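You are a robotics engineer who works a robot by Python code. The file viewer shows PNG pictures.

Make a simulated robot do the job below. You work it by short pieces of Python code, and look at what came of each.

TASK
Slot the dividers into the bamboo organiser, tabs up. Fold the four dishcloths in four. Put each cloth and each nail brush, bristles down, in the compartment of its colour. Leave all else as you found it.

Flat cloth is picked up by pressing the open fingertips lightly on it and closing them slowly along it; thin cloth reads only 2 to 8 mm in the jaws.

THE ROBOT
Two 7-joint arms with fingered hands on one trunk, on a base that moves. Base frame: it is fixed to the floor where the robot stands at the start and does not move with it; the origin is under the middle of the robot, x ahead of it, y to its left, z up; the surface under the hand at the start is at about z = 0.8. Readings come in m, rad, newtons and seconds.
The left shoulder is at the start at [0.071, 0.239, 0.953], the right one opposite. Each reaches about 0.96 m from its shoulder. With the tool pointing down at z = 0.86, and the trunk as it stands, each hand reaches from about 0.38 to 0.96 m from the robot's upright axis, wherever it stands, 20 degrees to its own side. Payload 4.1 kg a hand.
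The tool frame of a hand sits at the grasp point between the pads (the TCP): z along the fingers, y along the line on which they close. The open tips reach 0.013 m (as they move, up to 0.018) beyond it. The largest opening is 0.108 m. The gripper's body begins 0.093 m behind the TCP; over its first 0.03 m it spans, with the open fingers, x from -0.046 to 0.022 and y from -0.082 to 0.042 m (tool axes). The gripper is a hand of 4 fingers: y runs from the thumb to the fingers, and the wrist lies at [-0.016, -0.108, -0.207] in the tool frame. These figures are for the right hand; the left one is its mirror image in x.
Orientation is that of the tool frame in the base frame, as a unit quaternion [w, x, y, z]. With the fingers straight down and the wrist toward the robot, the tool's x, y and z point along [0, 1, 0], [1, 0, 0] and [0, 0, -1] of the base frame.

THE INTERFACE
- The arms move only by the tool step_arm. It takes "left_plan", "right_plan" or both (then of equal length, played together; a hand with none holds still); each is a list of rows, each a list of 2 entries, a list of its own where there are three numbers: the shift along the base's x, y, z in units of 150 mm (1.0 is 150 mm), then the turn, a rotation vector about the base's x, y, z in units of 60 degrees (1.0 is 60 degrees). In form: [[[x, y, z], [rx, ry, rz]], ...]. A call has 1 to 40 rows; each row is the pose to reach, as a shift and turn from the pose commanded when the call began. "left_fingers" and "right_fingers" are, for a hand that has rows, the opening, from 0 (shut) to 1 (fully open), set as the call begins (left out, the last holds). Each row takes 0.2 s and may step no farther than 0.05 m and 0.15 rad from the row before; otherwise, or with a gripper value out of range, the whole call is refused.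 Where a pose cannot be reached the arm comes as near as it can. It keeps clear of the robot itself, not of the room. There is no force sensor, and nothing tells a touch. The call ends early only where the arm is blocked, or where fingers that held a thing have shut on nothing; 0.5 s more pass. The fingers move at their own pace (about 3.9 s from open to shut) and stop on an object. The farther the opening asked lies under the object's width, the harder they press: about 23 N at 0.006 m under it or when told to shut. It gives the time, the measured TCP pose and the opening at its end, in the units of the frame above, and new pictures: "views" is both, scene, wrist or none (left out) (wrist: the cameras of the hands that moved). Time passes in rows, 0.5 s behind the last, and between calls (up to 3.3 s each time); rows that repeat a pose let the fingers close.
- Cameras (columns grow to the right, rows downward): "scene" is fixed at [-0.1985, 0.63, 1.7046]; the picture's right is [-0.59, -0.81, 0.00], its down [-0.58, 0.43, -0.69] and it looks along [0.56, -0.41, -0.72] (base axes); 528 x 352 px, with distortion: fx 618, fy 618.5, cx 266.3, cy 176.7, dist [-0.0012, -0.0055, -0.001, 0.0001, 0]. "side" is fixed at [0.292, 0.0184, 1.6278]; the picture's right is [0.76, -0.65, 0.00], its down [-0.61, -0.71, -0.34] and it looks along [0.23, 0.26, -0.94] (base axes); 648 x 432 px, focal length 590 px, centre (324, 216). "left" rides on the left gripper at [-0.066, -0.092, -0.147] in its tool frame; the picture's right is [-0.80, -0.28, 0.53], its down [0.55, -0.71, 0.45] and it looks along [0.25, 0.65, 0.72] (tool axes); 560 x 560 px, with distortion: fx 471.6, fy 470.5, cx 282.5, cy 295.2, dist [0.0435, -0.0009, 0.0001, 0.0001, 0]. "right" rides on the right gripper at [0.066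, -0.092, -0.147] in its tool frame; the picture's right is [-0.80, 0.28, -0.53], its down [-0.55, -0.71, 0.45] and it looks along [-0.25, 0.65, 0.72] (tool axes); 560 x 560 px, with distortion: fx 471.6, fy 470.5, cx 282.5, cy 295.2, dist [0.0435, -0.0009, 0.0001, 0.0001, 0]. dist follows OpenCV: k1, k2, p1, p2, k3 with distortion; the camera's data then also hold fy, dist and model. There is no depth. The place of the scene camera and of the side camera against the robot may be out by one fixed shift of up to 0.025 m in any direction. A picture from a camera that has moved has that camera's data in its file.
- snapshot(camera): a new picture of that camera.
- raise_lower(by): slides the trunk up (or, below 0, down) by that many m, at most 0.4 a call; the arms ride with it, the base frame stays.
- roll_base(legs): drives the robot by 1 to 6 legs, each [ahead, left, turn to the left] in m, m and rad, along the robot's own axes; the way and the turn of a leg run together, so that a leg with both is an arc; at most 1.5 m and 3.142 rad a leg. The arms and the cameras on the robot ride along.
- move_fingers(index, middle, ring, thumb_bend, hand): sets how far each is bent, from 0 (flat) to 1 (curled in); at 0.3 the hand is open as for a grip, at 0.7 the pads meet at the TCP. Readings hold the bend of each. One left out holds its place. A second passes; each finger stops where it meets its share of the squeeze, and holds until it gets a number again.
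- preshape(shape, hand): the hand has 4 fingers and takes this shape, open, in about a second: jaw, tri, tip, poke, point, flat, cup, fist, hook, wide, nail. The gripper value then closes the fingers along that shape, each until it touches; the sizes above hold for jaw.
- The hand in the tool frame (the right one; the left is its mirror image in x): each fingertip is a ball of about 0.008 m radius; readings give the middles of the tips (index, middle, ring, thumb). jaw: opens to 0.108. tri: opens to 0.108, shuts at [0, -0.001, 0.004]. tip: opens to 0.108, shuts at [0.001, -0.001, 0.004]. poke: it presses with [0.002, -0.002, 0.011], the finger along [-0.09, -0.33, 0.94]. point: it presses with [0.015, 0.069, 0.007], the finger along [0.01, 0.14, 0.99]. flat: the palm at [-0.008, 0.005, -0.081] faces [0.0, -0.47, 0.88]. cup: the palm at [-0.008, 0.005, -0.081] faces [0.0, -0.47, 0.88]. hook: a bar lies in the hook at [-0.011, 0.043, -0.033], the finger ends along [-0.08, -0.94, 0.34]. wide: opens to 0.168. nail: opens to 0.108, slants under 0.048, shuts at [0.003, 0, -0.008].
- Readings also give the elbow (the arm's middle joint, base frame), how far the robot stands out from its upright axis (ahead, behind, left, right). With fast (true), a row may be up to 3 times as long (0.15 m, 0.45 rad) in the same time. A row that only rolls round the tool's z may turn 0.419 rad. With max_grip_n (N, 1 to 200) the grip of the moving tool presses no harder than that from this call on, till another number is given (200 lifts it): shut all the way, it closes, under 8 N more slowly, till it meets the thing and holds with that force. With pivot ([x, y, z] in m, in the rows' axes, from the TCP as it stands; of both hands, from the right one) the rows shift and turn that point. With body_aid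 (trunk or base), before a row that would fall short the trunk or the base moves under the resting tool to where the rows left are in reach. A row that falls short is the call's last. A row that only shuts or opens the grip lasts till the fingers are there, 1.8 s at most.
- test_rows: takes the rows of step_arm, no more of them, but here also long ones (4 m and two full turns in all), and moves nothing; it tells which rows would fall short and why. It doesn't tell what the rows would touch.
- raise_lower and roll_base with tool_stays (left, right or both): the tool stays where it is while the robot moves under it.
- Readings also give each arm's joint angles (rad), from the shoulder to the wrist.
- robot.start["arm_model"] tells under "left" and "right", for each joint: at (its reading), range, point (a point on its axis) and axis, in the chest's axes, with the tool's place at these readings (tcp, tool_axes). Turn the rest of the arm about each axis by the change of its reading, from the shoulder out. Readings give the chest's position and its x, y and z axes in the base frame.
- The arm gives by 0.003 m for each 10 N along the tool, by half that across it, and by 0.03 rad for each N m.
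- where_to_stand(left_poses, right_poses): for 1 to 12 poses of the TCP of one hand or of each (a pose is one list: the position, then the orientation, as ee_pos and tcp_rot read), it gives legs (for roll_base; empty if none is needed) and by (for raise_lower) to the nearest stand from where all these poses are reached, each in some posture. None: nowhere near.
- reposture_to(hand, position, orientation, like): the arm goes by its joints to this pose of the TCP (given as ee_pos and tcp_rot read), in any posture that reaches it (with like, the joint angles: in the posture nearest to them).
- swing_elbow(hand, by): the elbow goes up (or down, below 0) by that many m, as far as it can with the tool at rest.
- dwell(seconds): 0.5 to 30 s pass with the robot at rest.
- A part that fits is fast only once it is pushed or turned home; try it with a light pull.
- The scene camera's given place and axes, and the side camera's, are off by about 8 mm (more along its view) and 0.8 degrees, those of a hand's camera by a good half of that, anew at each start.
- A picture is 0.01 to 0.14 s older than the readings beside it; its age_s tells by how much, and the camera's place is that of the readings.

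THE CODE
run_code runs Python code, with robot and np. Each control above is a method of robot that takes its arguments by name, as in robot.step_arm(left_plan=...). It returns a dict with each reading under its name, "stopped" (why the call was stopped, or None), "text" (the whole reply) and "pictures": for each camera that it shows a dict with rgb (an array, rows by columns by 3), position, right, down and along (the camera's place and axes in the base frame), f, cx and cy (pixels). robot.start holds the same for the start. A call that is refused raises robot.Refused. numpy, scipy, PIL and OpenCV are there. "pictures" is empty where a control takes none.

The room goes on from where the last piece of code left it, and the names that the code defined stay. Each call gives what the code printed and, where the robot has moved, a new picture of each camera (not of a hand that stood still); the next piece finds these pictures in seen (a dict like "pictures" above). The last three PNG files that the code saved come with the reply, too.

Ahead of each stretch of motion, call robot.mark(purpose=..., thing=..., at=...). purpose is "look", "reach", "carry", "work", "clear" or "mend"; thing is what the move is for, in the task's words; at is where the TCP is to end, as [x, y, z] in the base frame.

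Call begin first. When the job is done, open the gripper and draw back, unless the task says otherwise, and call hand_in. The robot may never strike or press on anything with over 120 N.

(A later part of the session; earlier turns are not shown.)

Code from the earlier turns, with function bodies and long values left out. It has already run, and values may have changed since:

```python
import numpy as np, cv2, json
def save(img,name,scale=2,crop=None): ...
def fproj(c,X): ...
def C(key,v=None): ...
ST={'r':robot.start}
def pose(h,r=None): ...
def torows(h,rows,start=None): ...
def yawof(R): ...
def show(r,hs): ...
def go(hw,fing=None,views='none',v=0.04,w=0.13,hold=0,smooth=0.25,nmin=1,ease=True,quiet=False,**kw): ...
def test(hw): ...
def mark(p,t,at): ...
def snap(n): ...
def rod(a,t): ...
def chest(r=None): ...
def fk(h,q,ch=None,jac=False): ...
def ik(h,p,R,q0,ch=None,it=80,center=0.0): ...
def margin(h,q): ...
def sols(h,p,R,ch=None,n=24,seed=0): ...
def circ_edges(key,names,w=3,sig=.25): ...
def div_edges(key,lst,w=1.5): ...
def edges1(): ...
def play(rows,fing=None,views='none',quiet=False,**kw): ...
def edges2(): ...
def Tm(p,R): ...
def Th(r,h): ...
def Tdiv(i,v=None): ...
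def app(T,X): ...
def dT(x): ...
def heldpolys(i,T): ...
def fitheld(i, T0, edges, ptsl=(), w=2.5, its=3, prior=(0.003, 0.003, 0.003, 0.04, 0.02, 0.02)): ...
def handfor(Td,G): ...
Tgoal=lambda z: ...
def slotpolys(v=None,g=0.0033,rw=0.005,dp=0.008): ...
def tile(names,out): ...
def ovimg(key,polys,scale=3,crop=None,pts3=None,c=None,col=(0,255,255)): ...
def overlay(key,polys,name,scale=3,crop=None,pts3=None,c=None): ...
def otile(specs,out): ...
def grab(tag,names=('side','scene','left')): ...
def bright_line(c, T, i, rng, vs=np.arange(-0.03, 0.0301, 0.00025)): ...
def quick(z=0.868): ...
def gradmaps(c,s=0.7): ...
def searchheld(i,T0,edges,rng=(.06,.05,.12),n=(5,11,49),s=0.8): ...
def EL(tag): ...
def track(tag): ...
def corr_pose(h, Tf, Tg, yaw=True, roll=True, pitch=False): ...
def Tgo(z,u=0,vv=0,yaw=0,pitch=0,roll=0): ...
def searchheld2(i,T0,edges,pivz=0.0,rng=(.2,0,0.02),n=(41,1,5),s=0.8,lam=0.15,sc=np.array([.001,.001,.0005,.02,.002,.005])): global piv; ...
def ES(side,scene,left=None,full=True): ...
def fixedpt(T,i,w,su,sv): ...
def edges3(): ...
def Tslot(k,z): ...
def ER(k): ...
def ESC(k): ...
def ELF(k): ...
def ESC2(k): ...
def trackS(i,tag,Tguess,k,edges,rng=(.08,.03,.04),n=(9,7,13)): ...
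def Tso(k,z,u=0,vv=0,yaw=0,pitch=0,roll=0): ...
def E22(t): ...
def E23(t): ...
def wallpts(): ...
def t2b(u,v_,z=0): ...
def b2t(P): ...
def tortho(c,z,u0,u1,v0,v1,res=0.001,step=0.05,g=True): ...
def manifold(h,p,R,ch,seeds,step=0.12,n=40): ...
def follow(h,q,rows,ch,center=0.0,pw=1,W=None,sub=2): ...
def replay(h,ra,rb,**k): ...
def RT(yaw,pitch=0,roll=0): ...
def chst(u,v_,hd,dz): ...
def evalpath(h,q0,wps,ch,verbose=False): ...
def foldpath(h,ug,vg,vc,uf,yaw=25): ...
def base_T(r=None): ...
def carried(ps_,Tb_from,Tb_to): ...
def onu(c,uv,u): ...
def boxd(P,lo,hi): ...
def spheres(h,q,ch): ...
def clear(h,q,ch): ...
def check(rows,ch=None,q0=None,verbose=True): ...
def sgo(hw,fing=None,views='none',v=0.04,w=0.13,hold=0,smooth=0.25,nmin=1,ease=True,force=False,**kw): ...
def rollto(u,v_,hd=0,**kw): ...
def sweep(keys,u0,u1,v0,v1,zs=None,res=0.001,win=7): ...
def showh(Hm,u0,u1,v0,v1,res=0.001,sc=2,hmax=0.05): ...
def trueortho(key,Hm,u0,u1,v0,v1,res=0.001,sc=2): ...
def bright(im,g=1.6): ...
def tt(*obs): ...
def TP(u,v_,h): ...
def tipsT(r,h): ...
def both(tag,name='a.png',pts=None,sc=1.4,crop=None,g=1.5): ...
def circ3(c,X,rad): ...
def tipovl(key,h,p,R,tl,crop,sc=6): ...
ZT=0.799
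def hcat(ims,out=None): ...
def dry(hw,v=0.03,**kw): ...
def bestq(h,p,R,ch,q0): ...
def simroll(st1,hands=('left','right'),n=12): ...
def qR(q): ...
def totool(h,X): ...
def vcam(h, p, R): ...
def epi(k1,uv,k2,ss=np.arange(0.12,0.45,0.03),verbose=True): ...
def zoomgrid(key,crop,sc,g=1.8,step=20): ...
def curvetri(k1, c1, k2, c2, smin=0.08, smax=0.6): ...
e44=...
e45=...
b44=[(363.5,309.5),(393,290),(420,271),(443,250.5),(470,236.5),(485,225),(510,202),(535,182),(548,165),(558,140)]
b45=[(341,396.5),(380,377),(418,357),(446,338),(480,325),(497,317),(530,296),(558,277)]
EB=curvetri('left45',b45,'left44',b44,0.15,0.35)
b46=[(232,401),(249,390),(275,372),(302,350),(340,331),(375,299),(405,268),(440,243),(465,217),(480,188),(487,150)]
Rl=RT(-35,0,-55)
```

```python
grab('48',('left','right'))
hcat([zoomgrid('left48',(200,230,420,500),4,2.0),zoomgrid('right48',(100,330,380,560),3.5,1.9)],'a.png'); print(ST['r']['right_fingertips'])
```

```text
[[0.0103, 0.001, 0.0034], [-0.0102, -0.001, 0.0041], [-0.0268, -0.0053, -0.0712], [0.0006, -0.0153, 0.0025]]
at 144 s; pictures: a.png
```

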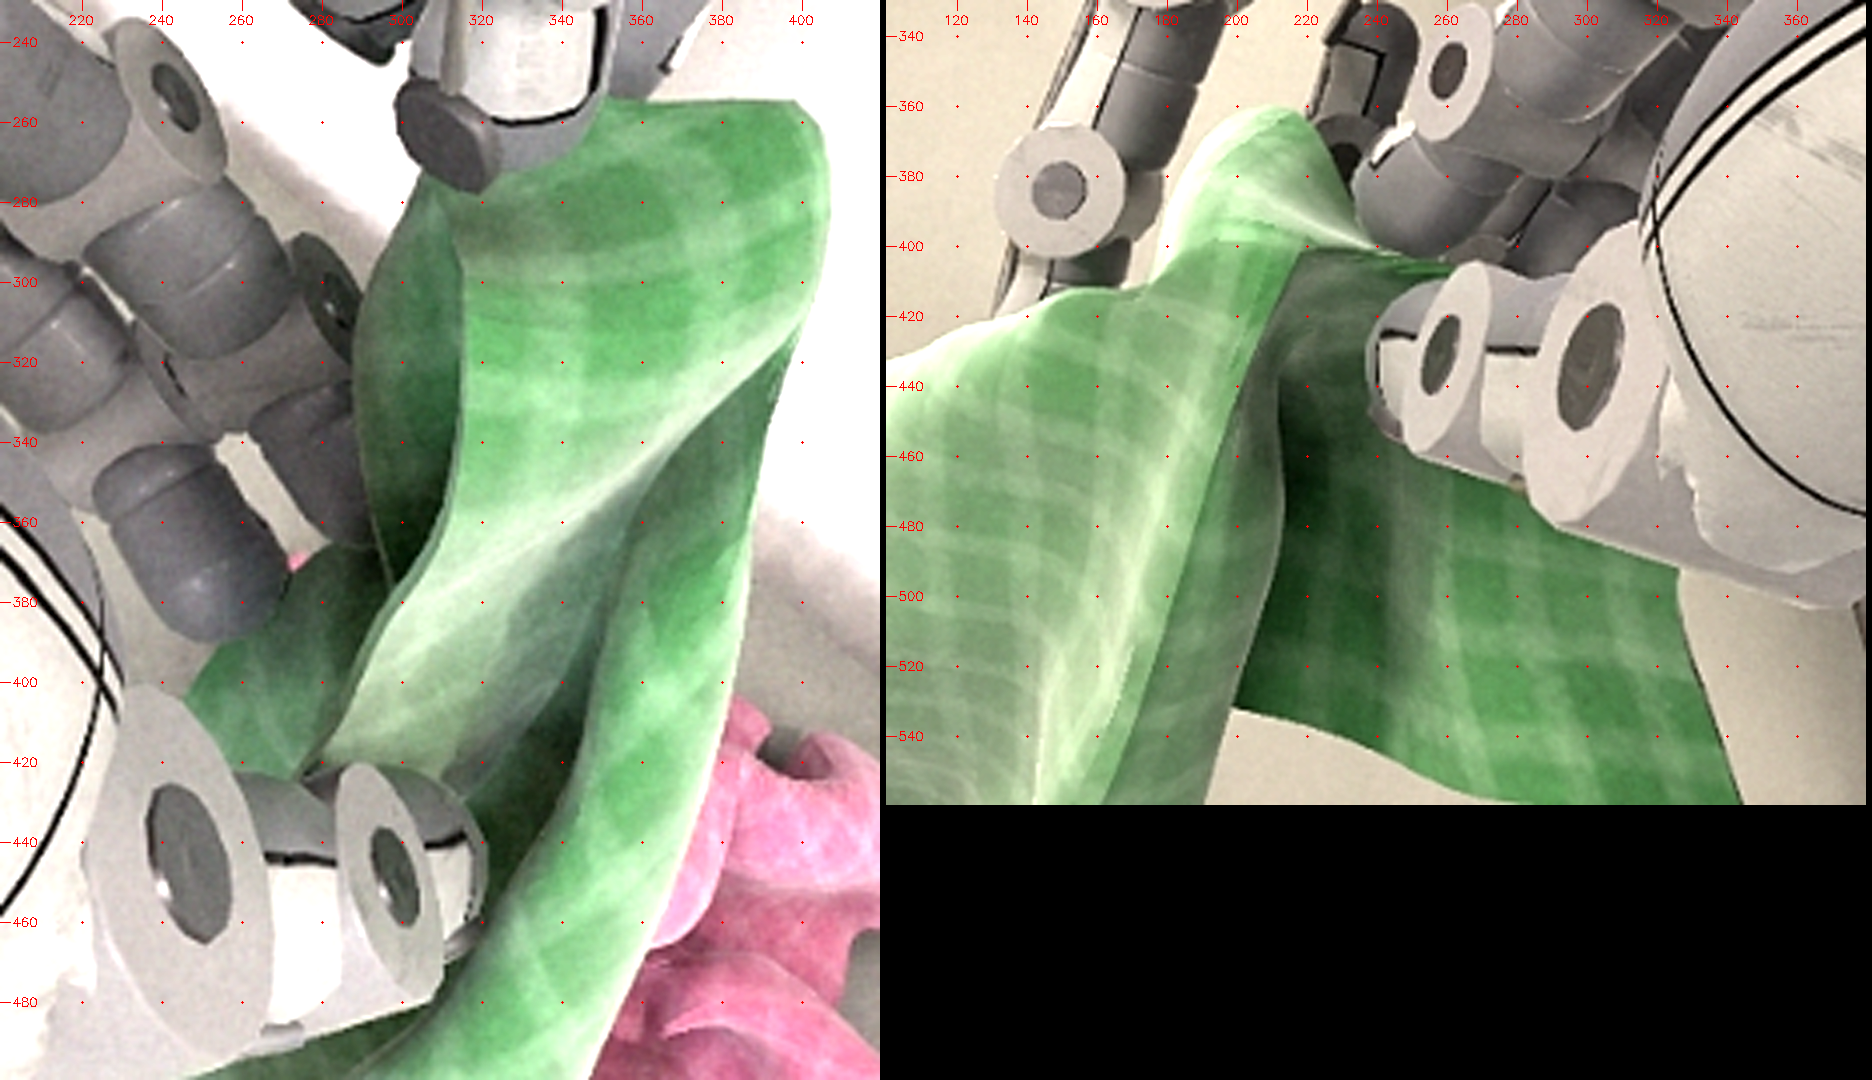

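```python
mark('reach','green dishcloth',TP(0.642,-0.60,0.16))
r=sgo({'left':[(TP(0.641,-0.601,0.168),Rl)]},v=0.012)
grab('49',('left','right')); both('49',sc=1.6)
hcat([zoomgrid('left49',(200,230,420,500),4,2.0),zoomgrid('right49',(60,300,380,560),3,1.9)],'b.png');
```

```text
left err 0.0 jm 0.82 {} qend [ 1.14  0.7  -1.52  1.63  0.48 -0.15  2.01] elb [ 0.57 -0.07  1.16]
arm-arm 0.066 OK
left pos [ 0.7724 -0.421   0.967 ] err mm [ 0.3 -1.6 -0. ] rot err [-0.     0.006  0.004] w 0.0211 bend [0.62, 0.62, 0.95, 0.62] q [1.141, 0.7, -1.506, 1.641, 0.482, -0.166, 2.018] elbow [0.571, 0.076, 1.157]
t 145.9 stopped None
at 146 s; pictures: scene, left, side, a.png, b.png
```

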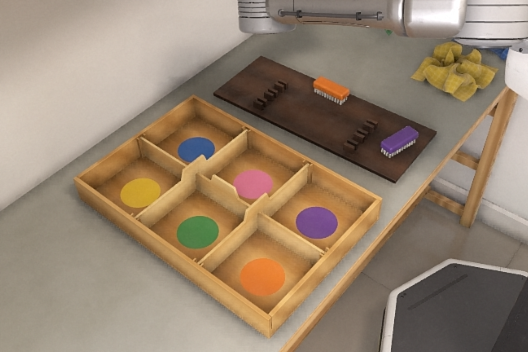

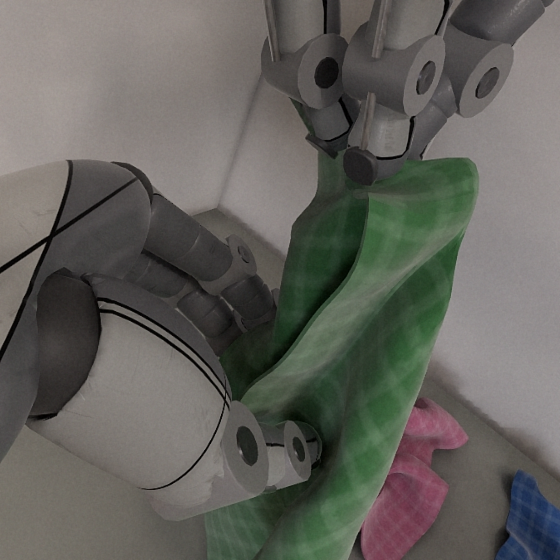

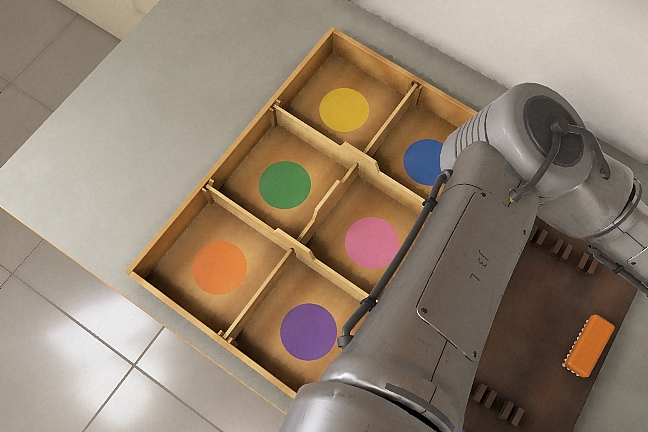

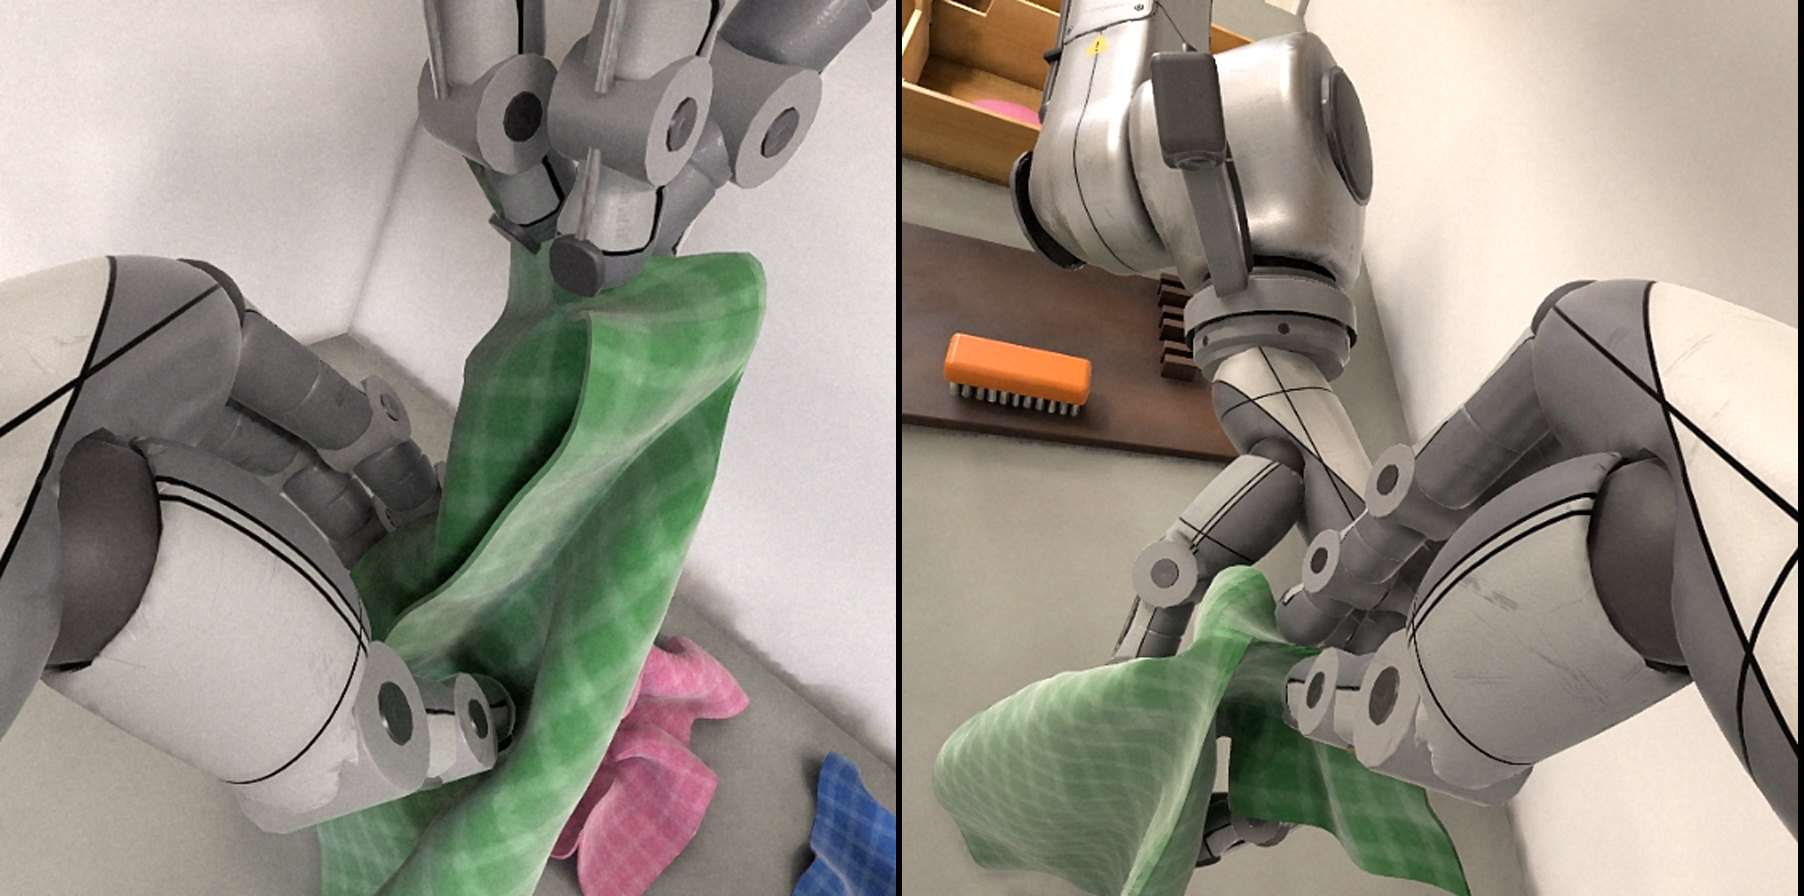

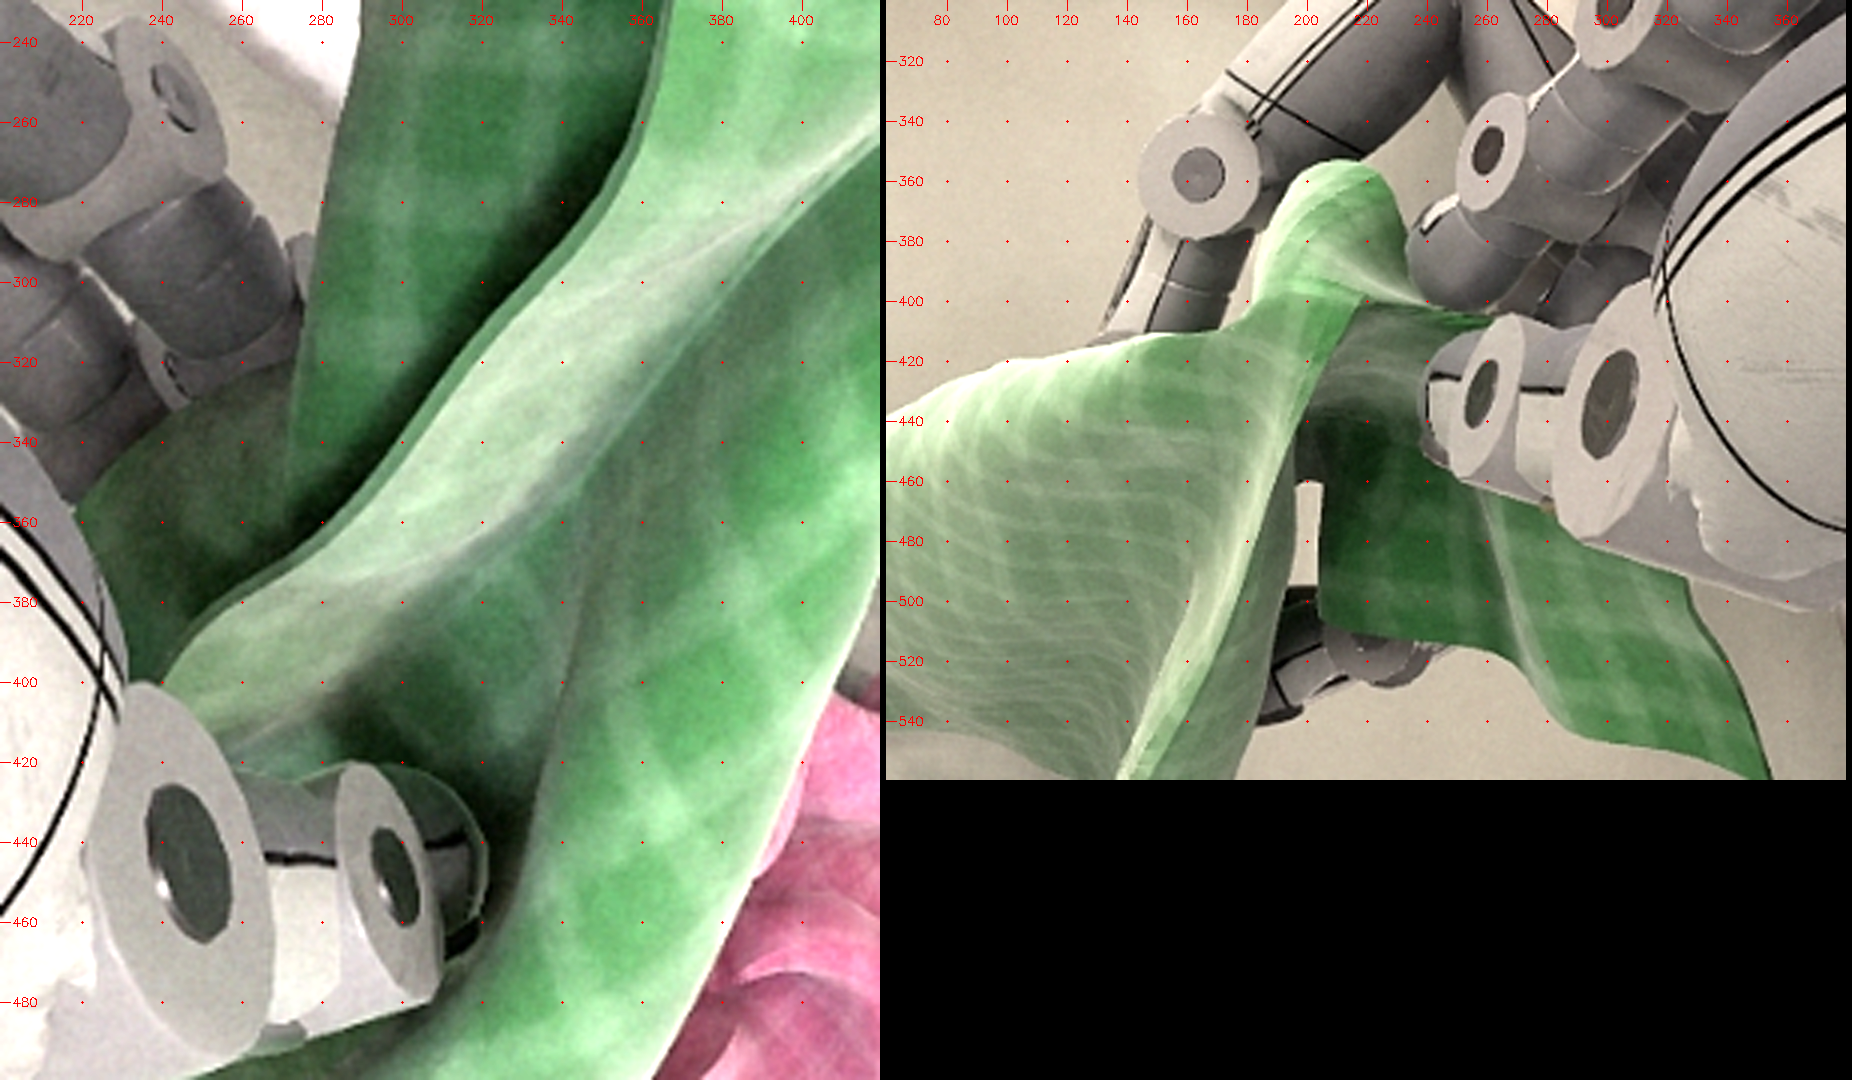

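```python
mark('reach','green dishcloth',TP(0.646,-0.62,0.09))
r=sgo({'left':[(TP(0.646,-0.610,0.112),Rl)]},v=0.014)
grab('50',('left','right')); both('50',sc=1.6)
hcat([zoomgrid('left50',(200,230,420,500),4,2.0),zoomgrid('right50',(60,300,380,560),3,1.9)],'b.png');
```

```text
left err 0.0 jm 0.89 {} qend [ 1.07  0.61 -1.51  1.49  0.47 -0.09  1.95] elb [ 0.56 -0.09  1.12]
arm-arm 0.094 OK
left pos [ 0.7788 -0.4281  0.9114] err mm [-0.4 -1.2  0.4] rot err [-0.004  0.007  0.004] w 0.0211 bend [0.62, 0.62, 0.95, 0.62] q [1.059, 0.614, -1.497, 1.503, 0.468, -0.106, 1.95] elbow [0.563, 0.056, 1.117]
t 148.0 stopped None
at 148 s; pictures: scene, left, side, a.png, b.png
```

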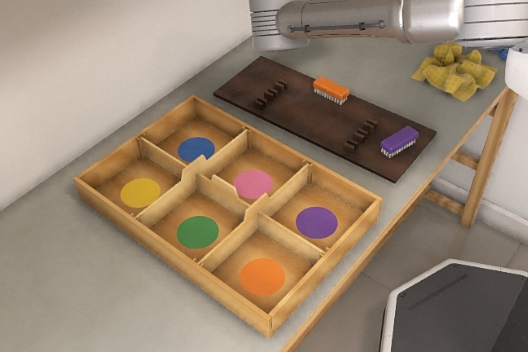

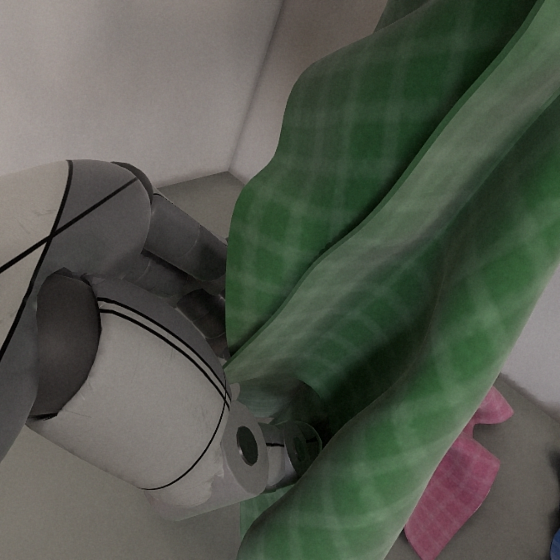

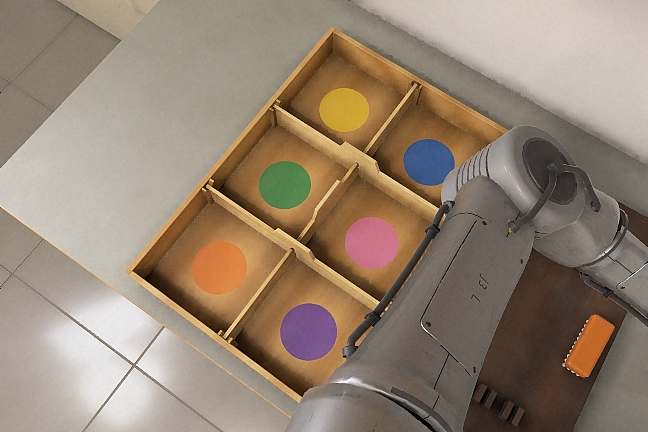

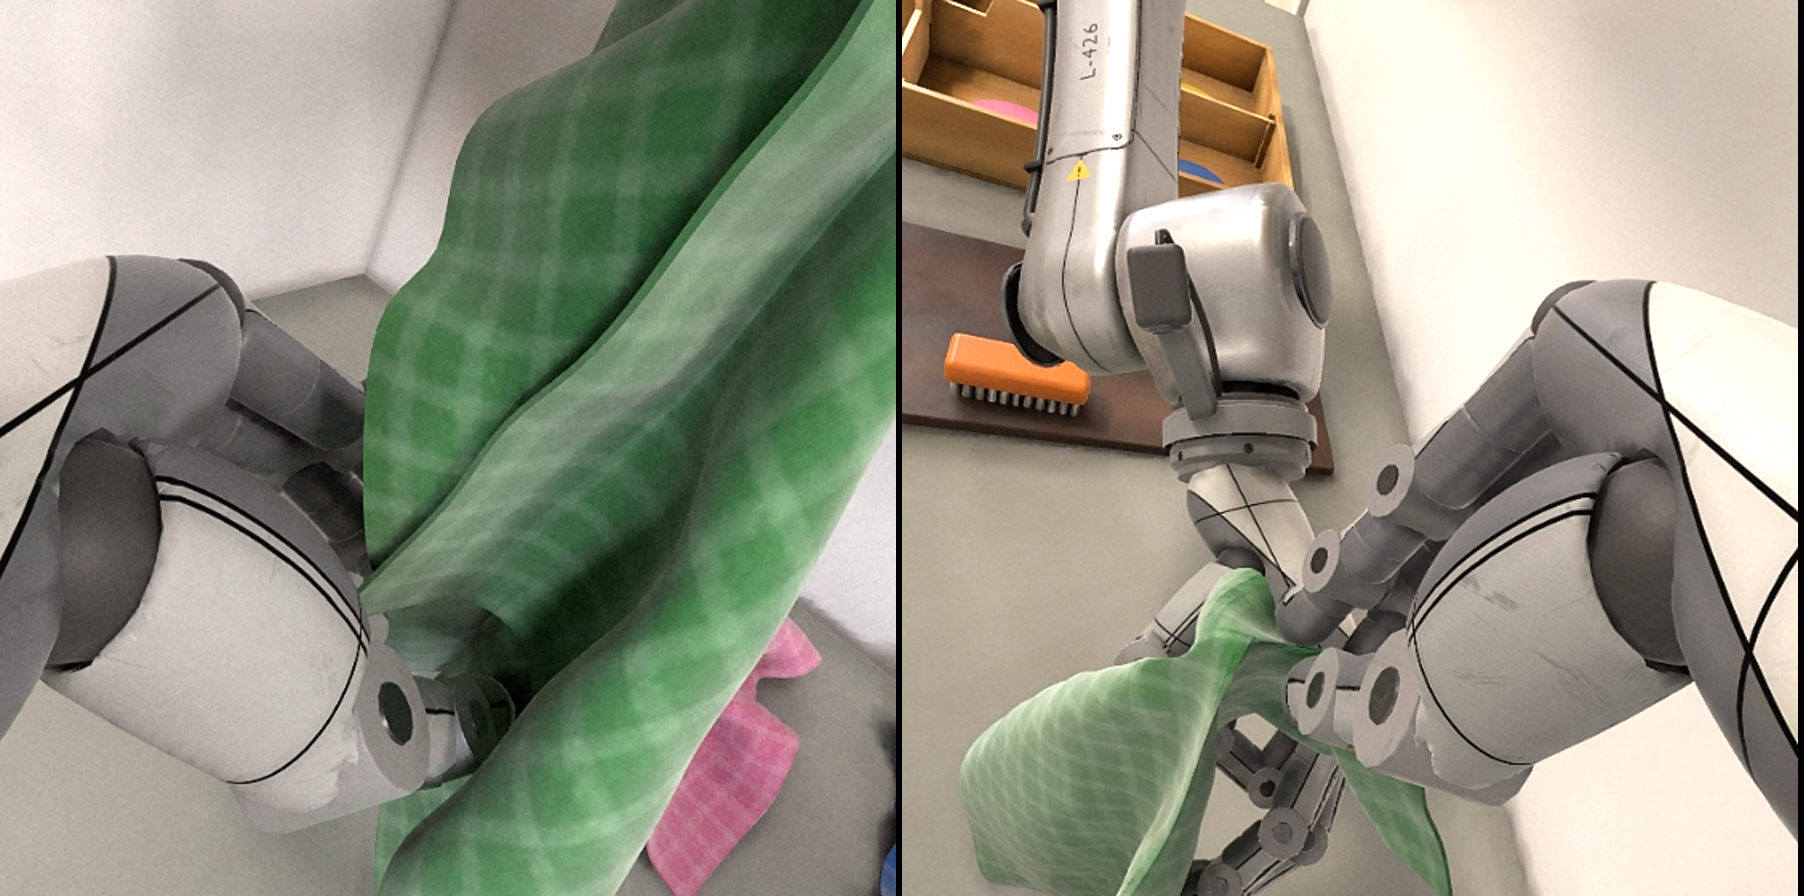

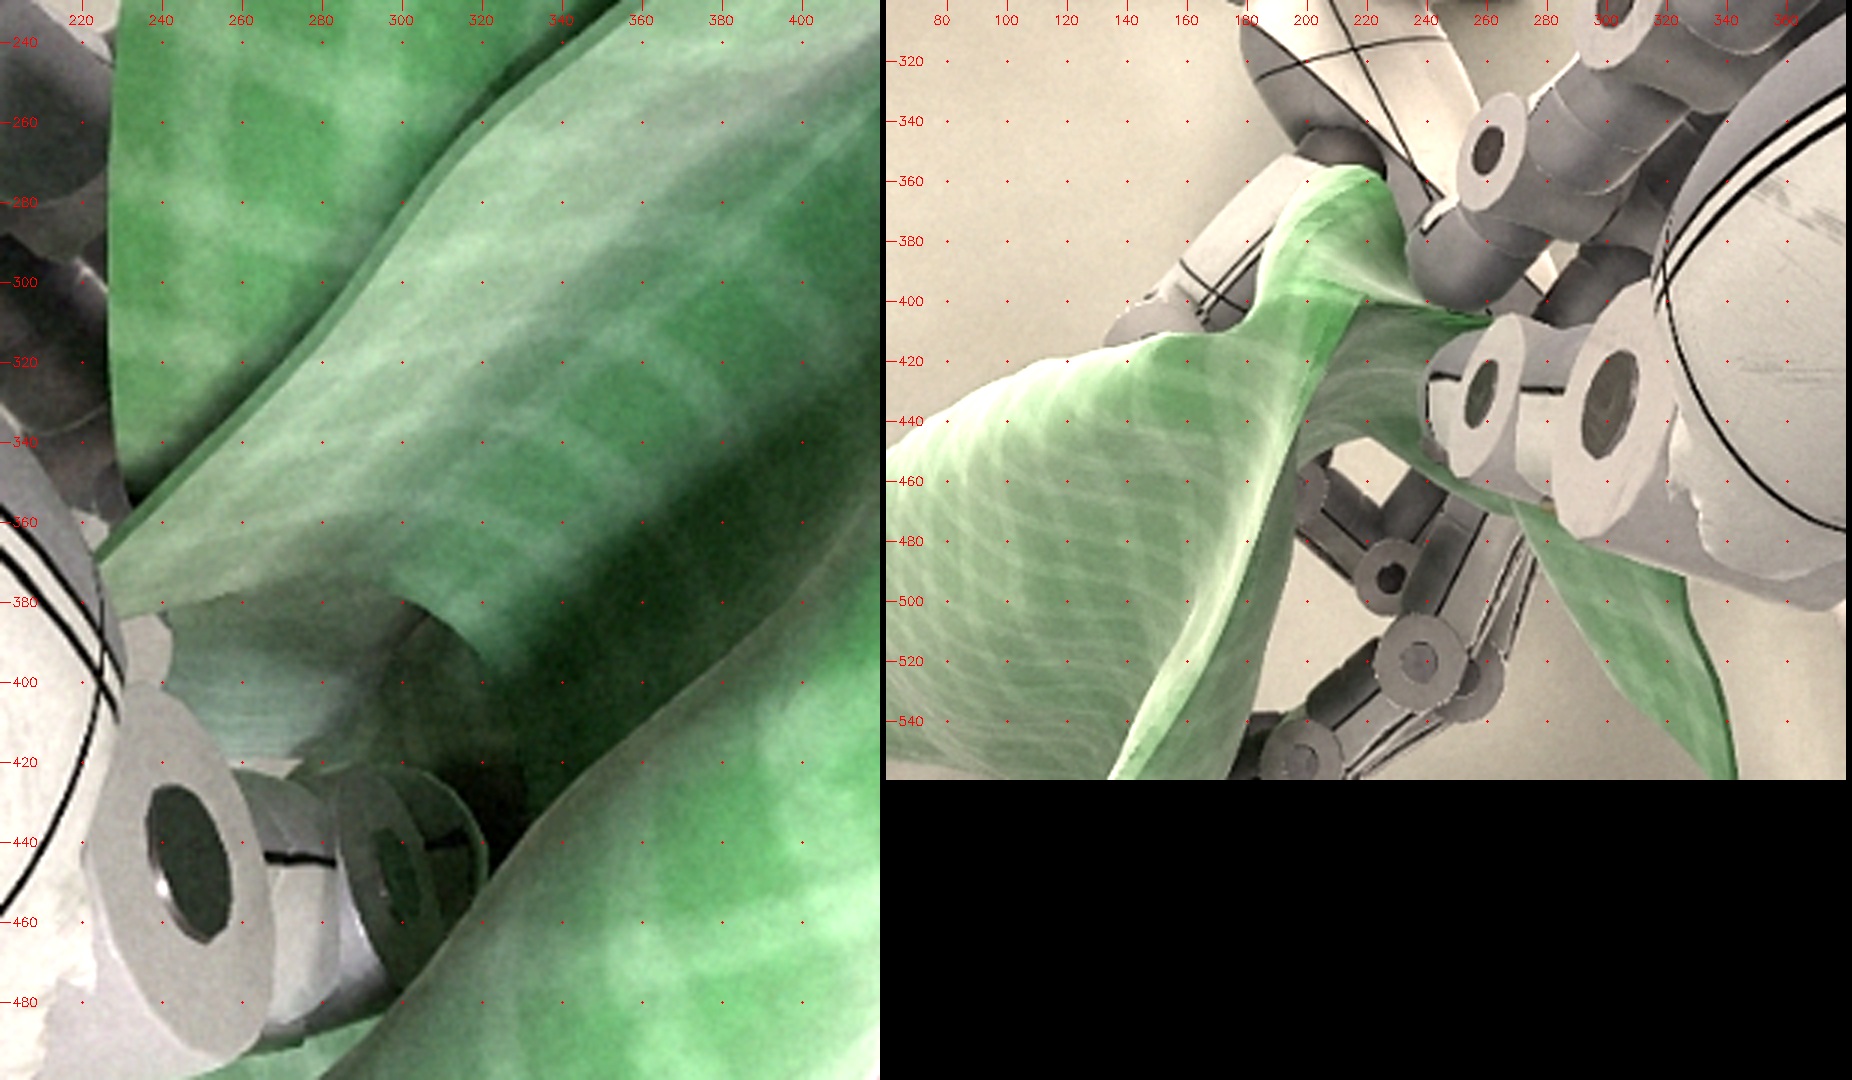

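```python
r=sgo({'left':[(TP(0.648,-0.620,0.082),Rl)]},v=0.014)
grab('51',('left','right'))
hcat([zoomgrid('left51',(180,260,400,520),4,2.6),zoomgrid('right51',(60,300,380,560),3,1.9)],'b.png');
```

```text
left err 0.0 jm 0.95 {'table': 0.081, 'rack': 0.087} qend [ 1.03  0.55 -1.51  1.39  0.47 -0.05  1.91] elb [ 0.55 -0.11  1.1 ]
arm-arm 0.112 OK
left pos [ 0.7835 -0.4374  0.8811] err mm [-0.2 -1.3  0.1] rot err [-0.     0.006  0.004] w 0.0211 bend [0.62, 0.62, 0.95, 0.62] q [1.03, 0.552, -1.501, 1.403, 0.471, -0.066, 1.911] elbow [0.559, 0.037, 1.098]
t 150.4 stopped None
at 151 s; pictures: scene, left, side, b.png
```

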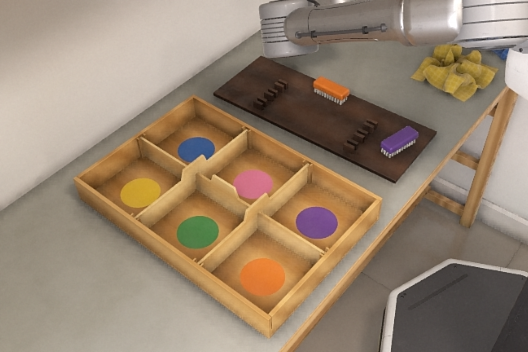

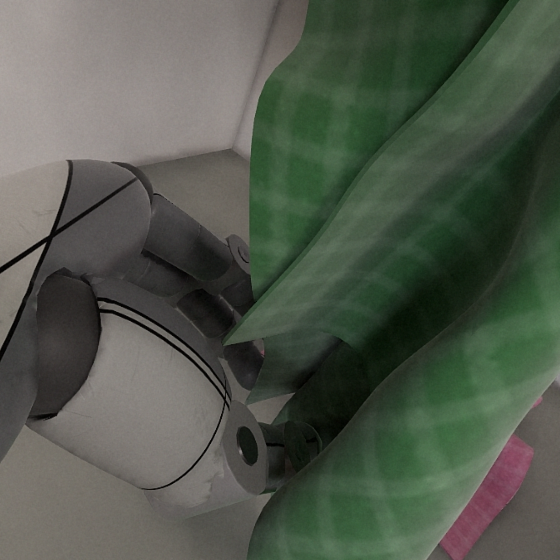

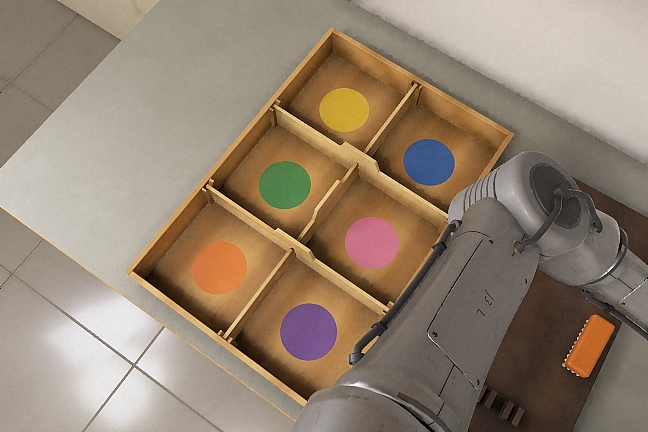

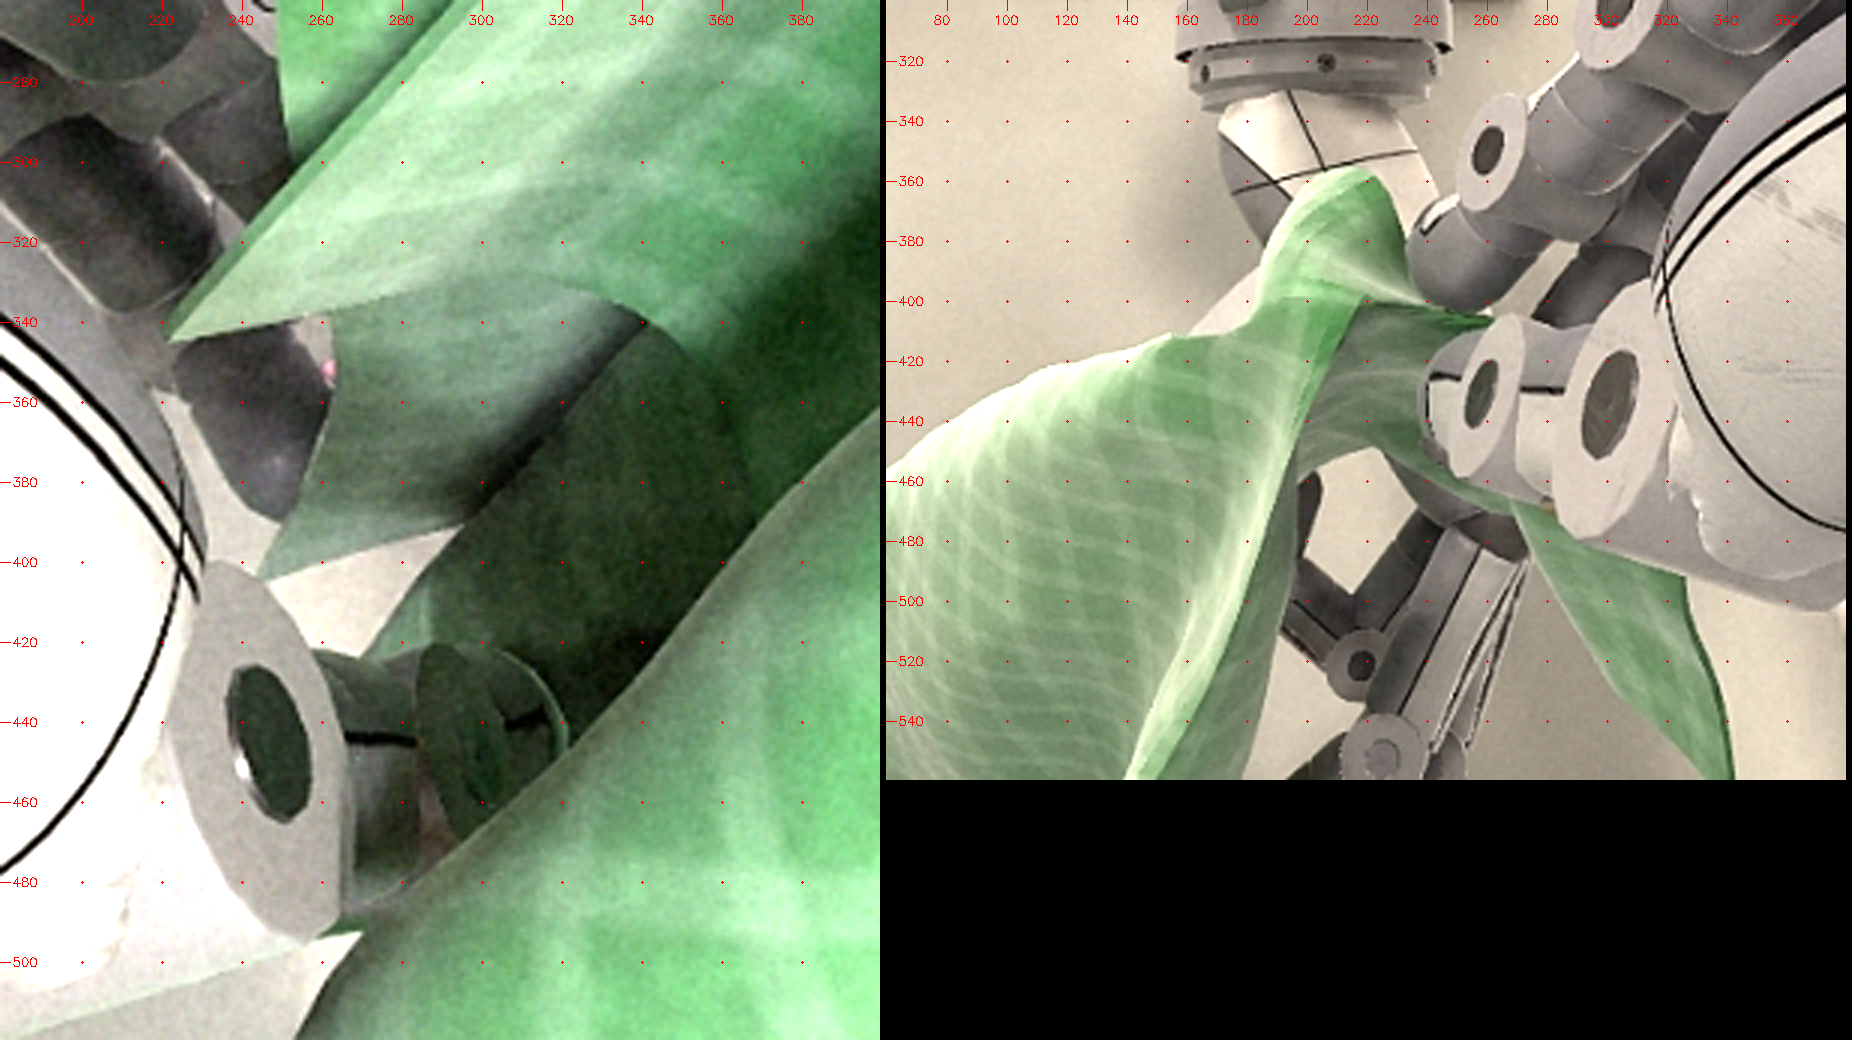

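```python
r=sgo({'left':[(TP(0.646,-0.623,0.090),Rl)]},v=0.01)
r=sgo({'left':[(TP(0.646,-0.623,0.090),Rl)]},fing={'left':0},max_grip_n=10)
print(r['left_fingertips'])
grab('52',('left','right'))
hcat([zoomgrid('left52',(180,260,400,520),4,2.6),zoomgrid('right52',(60,300,380,560),3,1.9)],'b.png');
```

```text
left err 0.0 jm 0.95 {'table': 0.085, 'rack': 0.091} qend [ 1.04  0.55 -1.51  1.41  0.48 -0.06  1.91] elb [ 0.56 -0.11  1.1 ]
arm-arm 0.117 OK
left pos [ 0.7827 -0.4409  0.8895] err mm [ 0.2 -1.4  0.5] rot err [-0.002  0.006  0.006] w 0.0211 bend [0.62, 0.62, 0.95, 0.62] q [1.04, 0.555, -1.496, 1.422, 0.475, -0.084, 1.918] elbow [0.561, 0.037, 1.102]
t 151.6 stopped None
left err 0.0 jm 0.96 {'table': 0.089, 'rack': 0.095} qend [ 1.04  0.55 -1.51  1.41  0.48 -0.07  1.91] elb [ 0.56 -0.11  1.1 ]
arm-arm 0.117 OK
left pos [ 0.7826 -0.4408  0.8894] err mm [ 0.1 -1.3  0.4] rot err [-0.002  0.005  0.005] w 0.0 bend [0.7, 0.7, 0.98, 0.7] q [1.04, 0.555, -1.496, 1.422, 0.475, -0.084, 1.918] elbow [0.561, 0.037, 1.102]
t 153.6 stopped None
[[-0.0112, 0.0033, 0.0049], [0.0091, 0.0043, 0.0051], [0.0271, -0.007, -0.0638], [-0.0005, -0.0078, 0.0046]]
at 154 s; pictures: scene, left, side, b.png
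```

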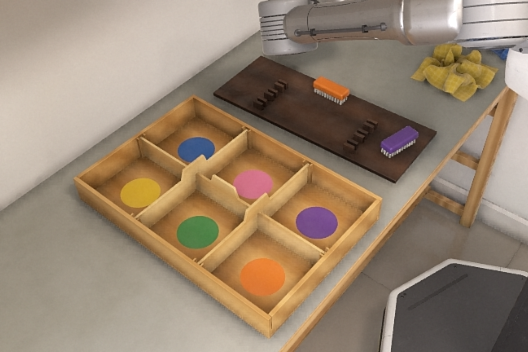

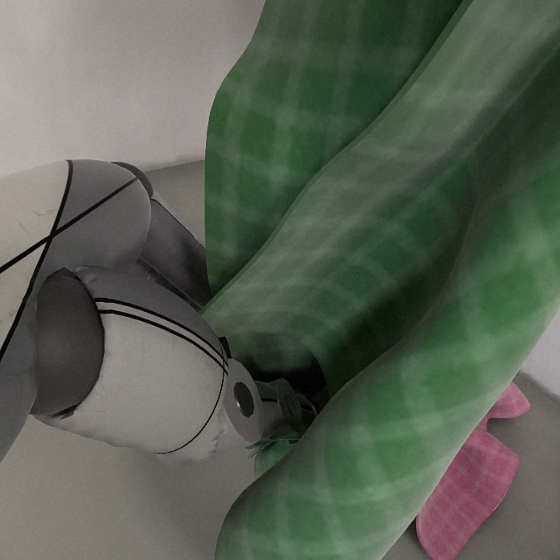

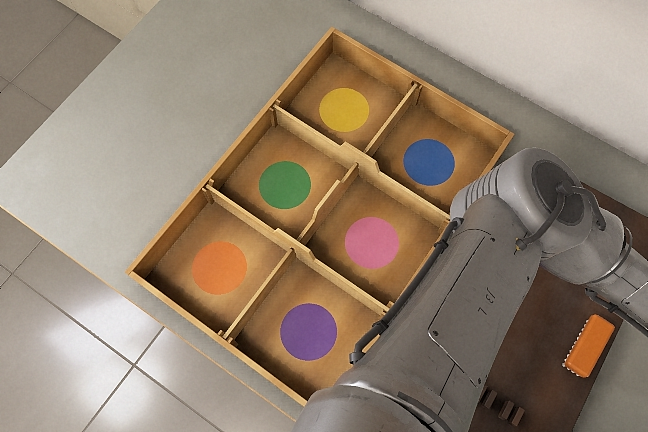

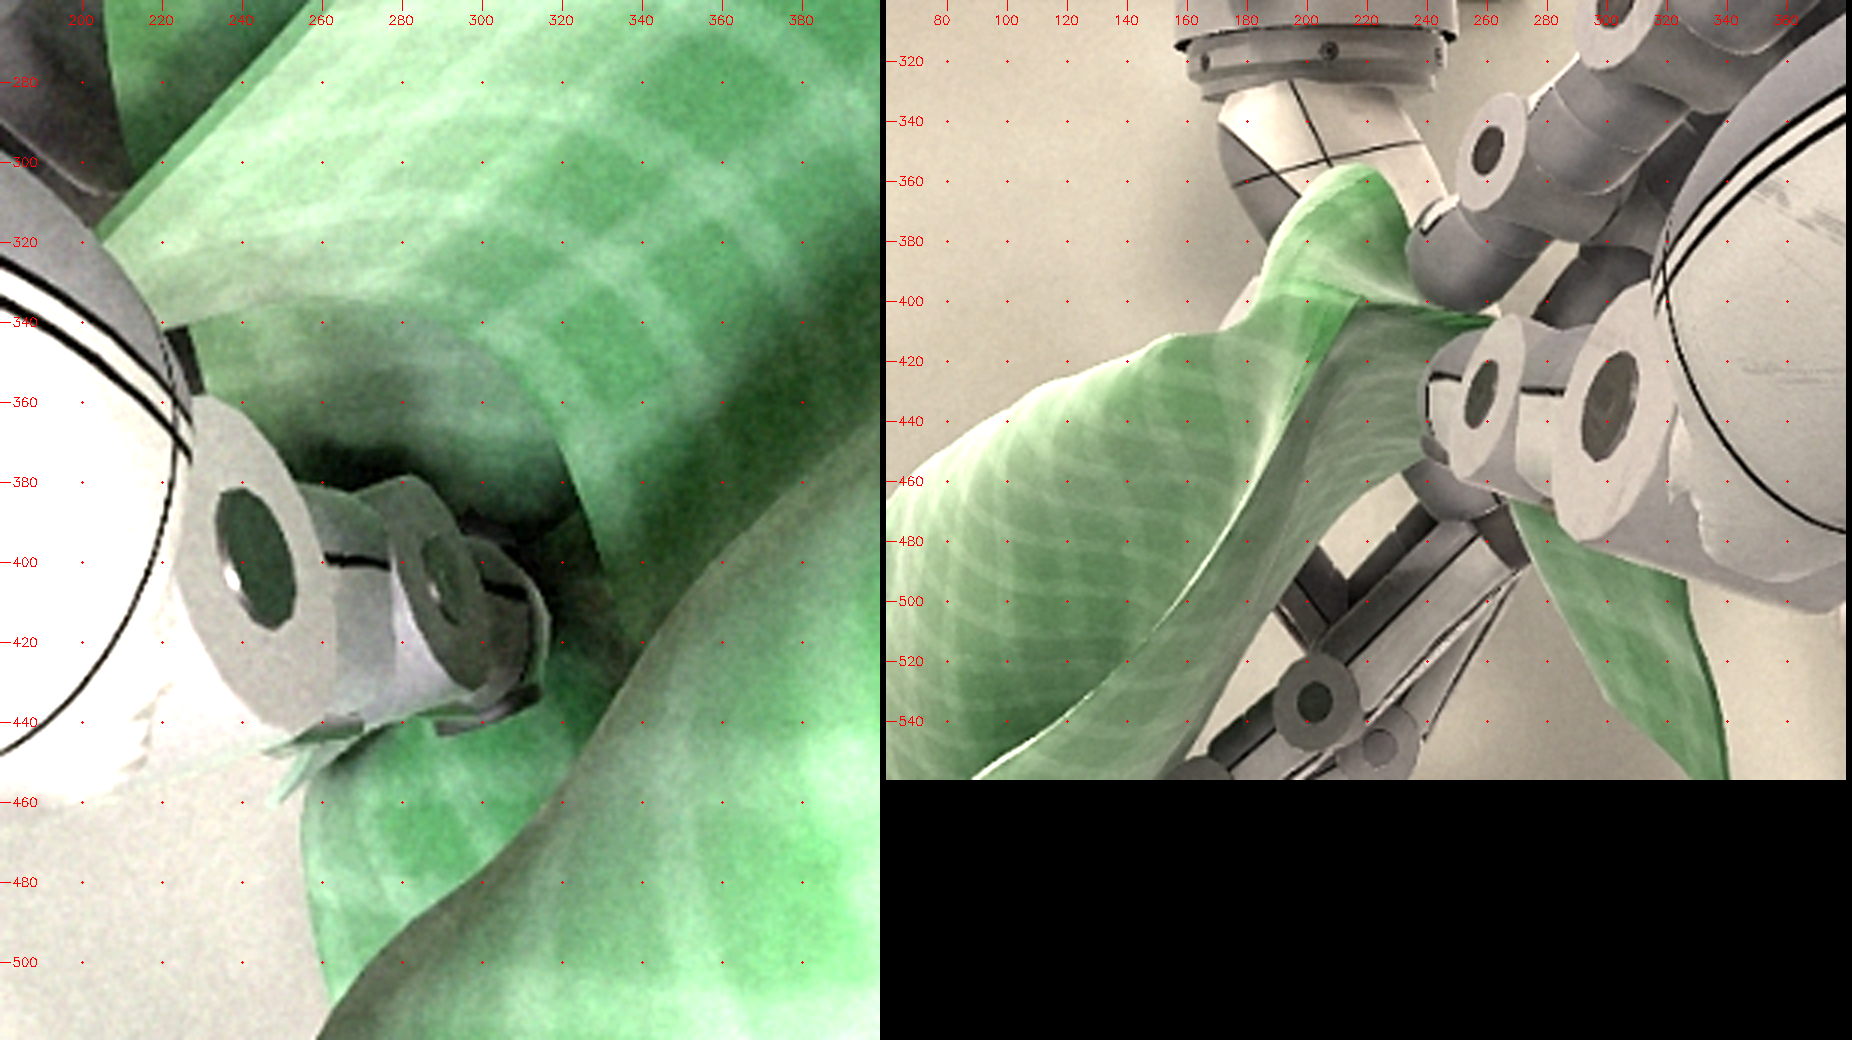

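```python
mark('work','green dishcloth',TP(0.66,-0.435,0.23))
hw={'left':[(TP(0.65,-0.53,0.112),RT(-30,0,-40)),(TP(0.655,-0.46,0.17),RT(-25,0,-15)),(TP(0.66,-0.435,0.23),RT(-20,0,5))],
    'right':[(TP(0.66,-0.605,0.268),RT(65,5,10)),(TP(0.66,-0.615,0.258),RT(65,5,10)),(TP(0.66,-0.62,0.23),RT(65,5,10))]}
r=sgo(hw,v=0.025)
print(r['left_fingertips'],r['right_fingertips'])
grab('53',('left','right','scene')); both('53',sc=1.6)
save(bright(ovimg('scene53',[],5,(320,0,510,120)),1.3),'b.png',1)
```

```text
left err 0.0 jm 0.39 {'shelf': -0.06, 'table': 0.093, 'rack': 0.098} qend [ 1.68  0.86 -1.8   2.13  0.87 -1.24  1.81] elb [ 0.58 -0.08  1.36]
right err 0.0 jm 0.26 {'side': 0.041, 'shelf': 0.053} qend [ 1.01  0.46 -0.38  1.35  1.49 -1.66 -0.62] elb [ 0.33 -0.76  1.11]
arm-arm 0.117 NOT OK
Traceback (most recent call last):
  File "code106", line 4, in <module>
    r=sgo(hw,v=0.025)
  File "code60", line 35, in sgo
    if not ok and not force: raise RuntimeError('clearance')
                             ^^^^^^^^^^^^^^^^^^^^^^^^^^^^^^^
RuntimeError: clearance
at 154 s; pictures: none, as the robot has not moved
```

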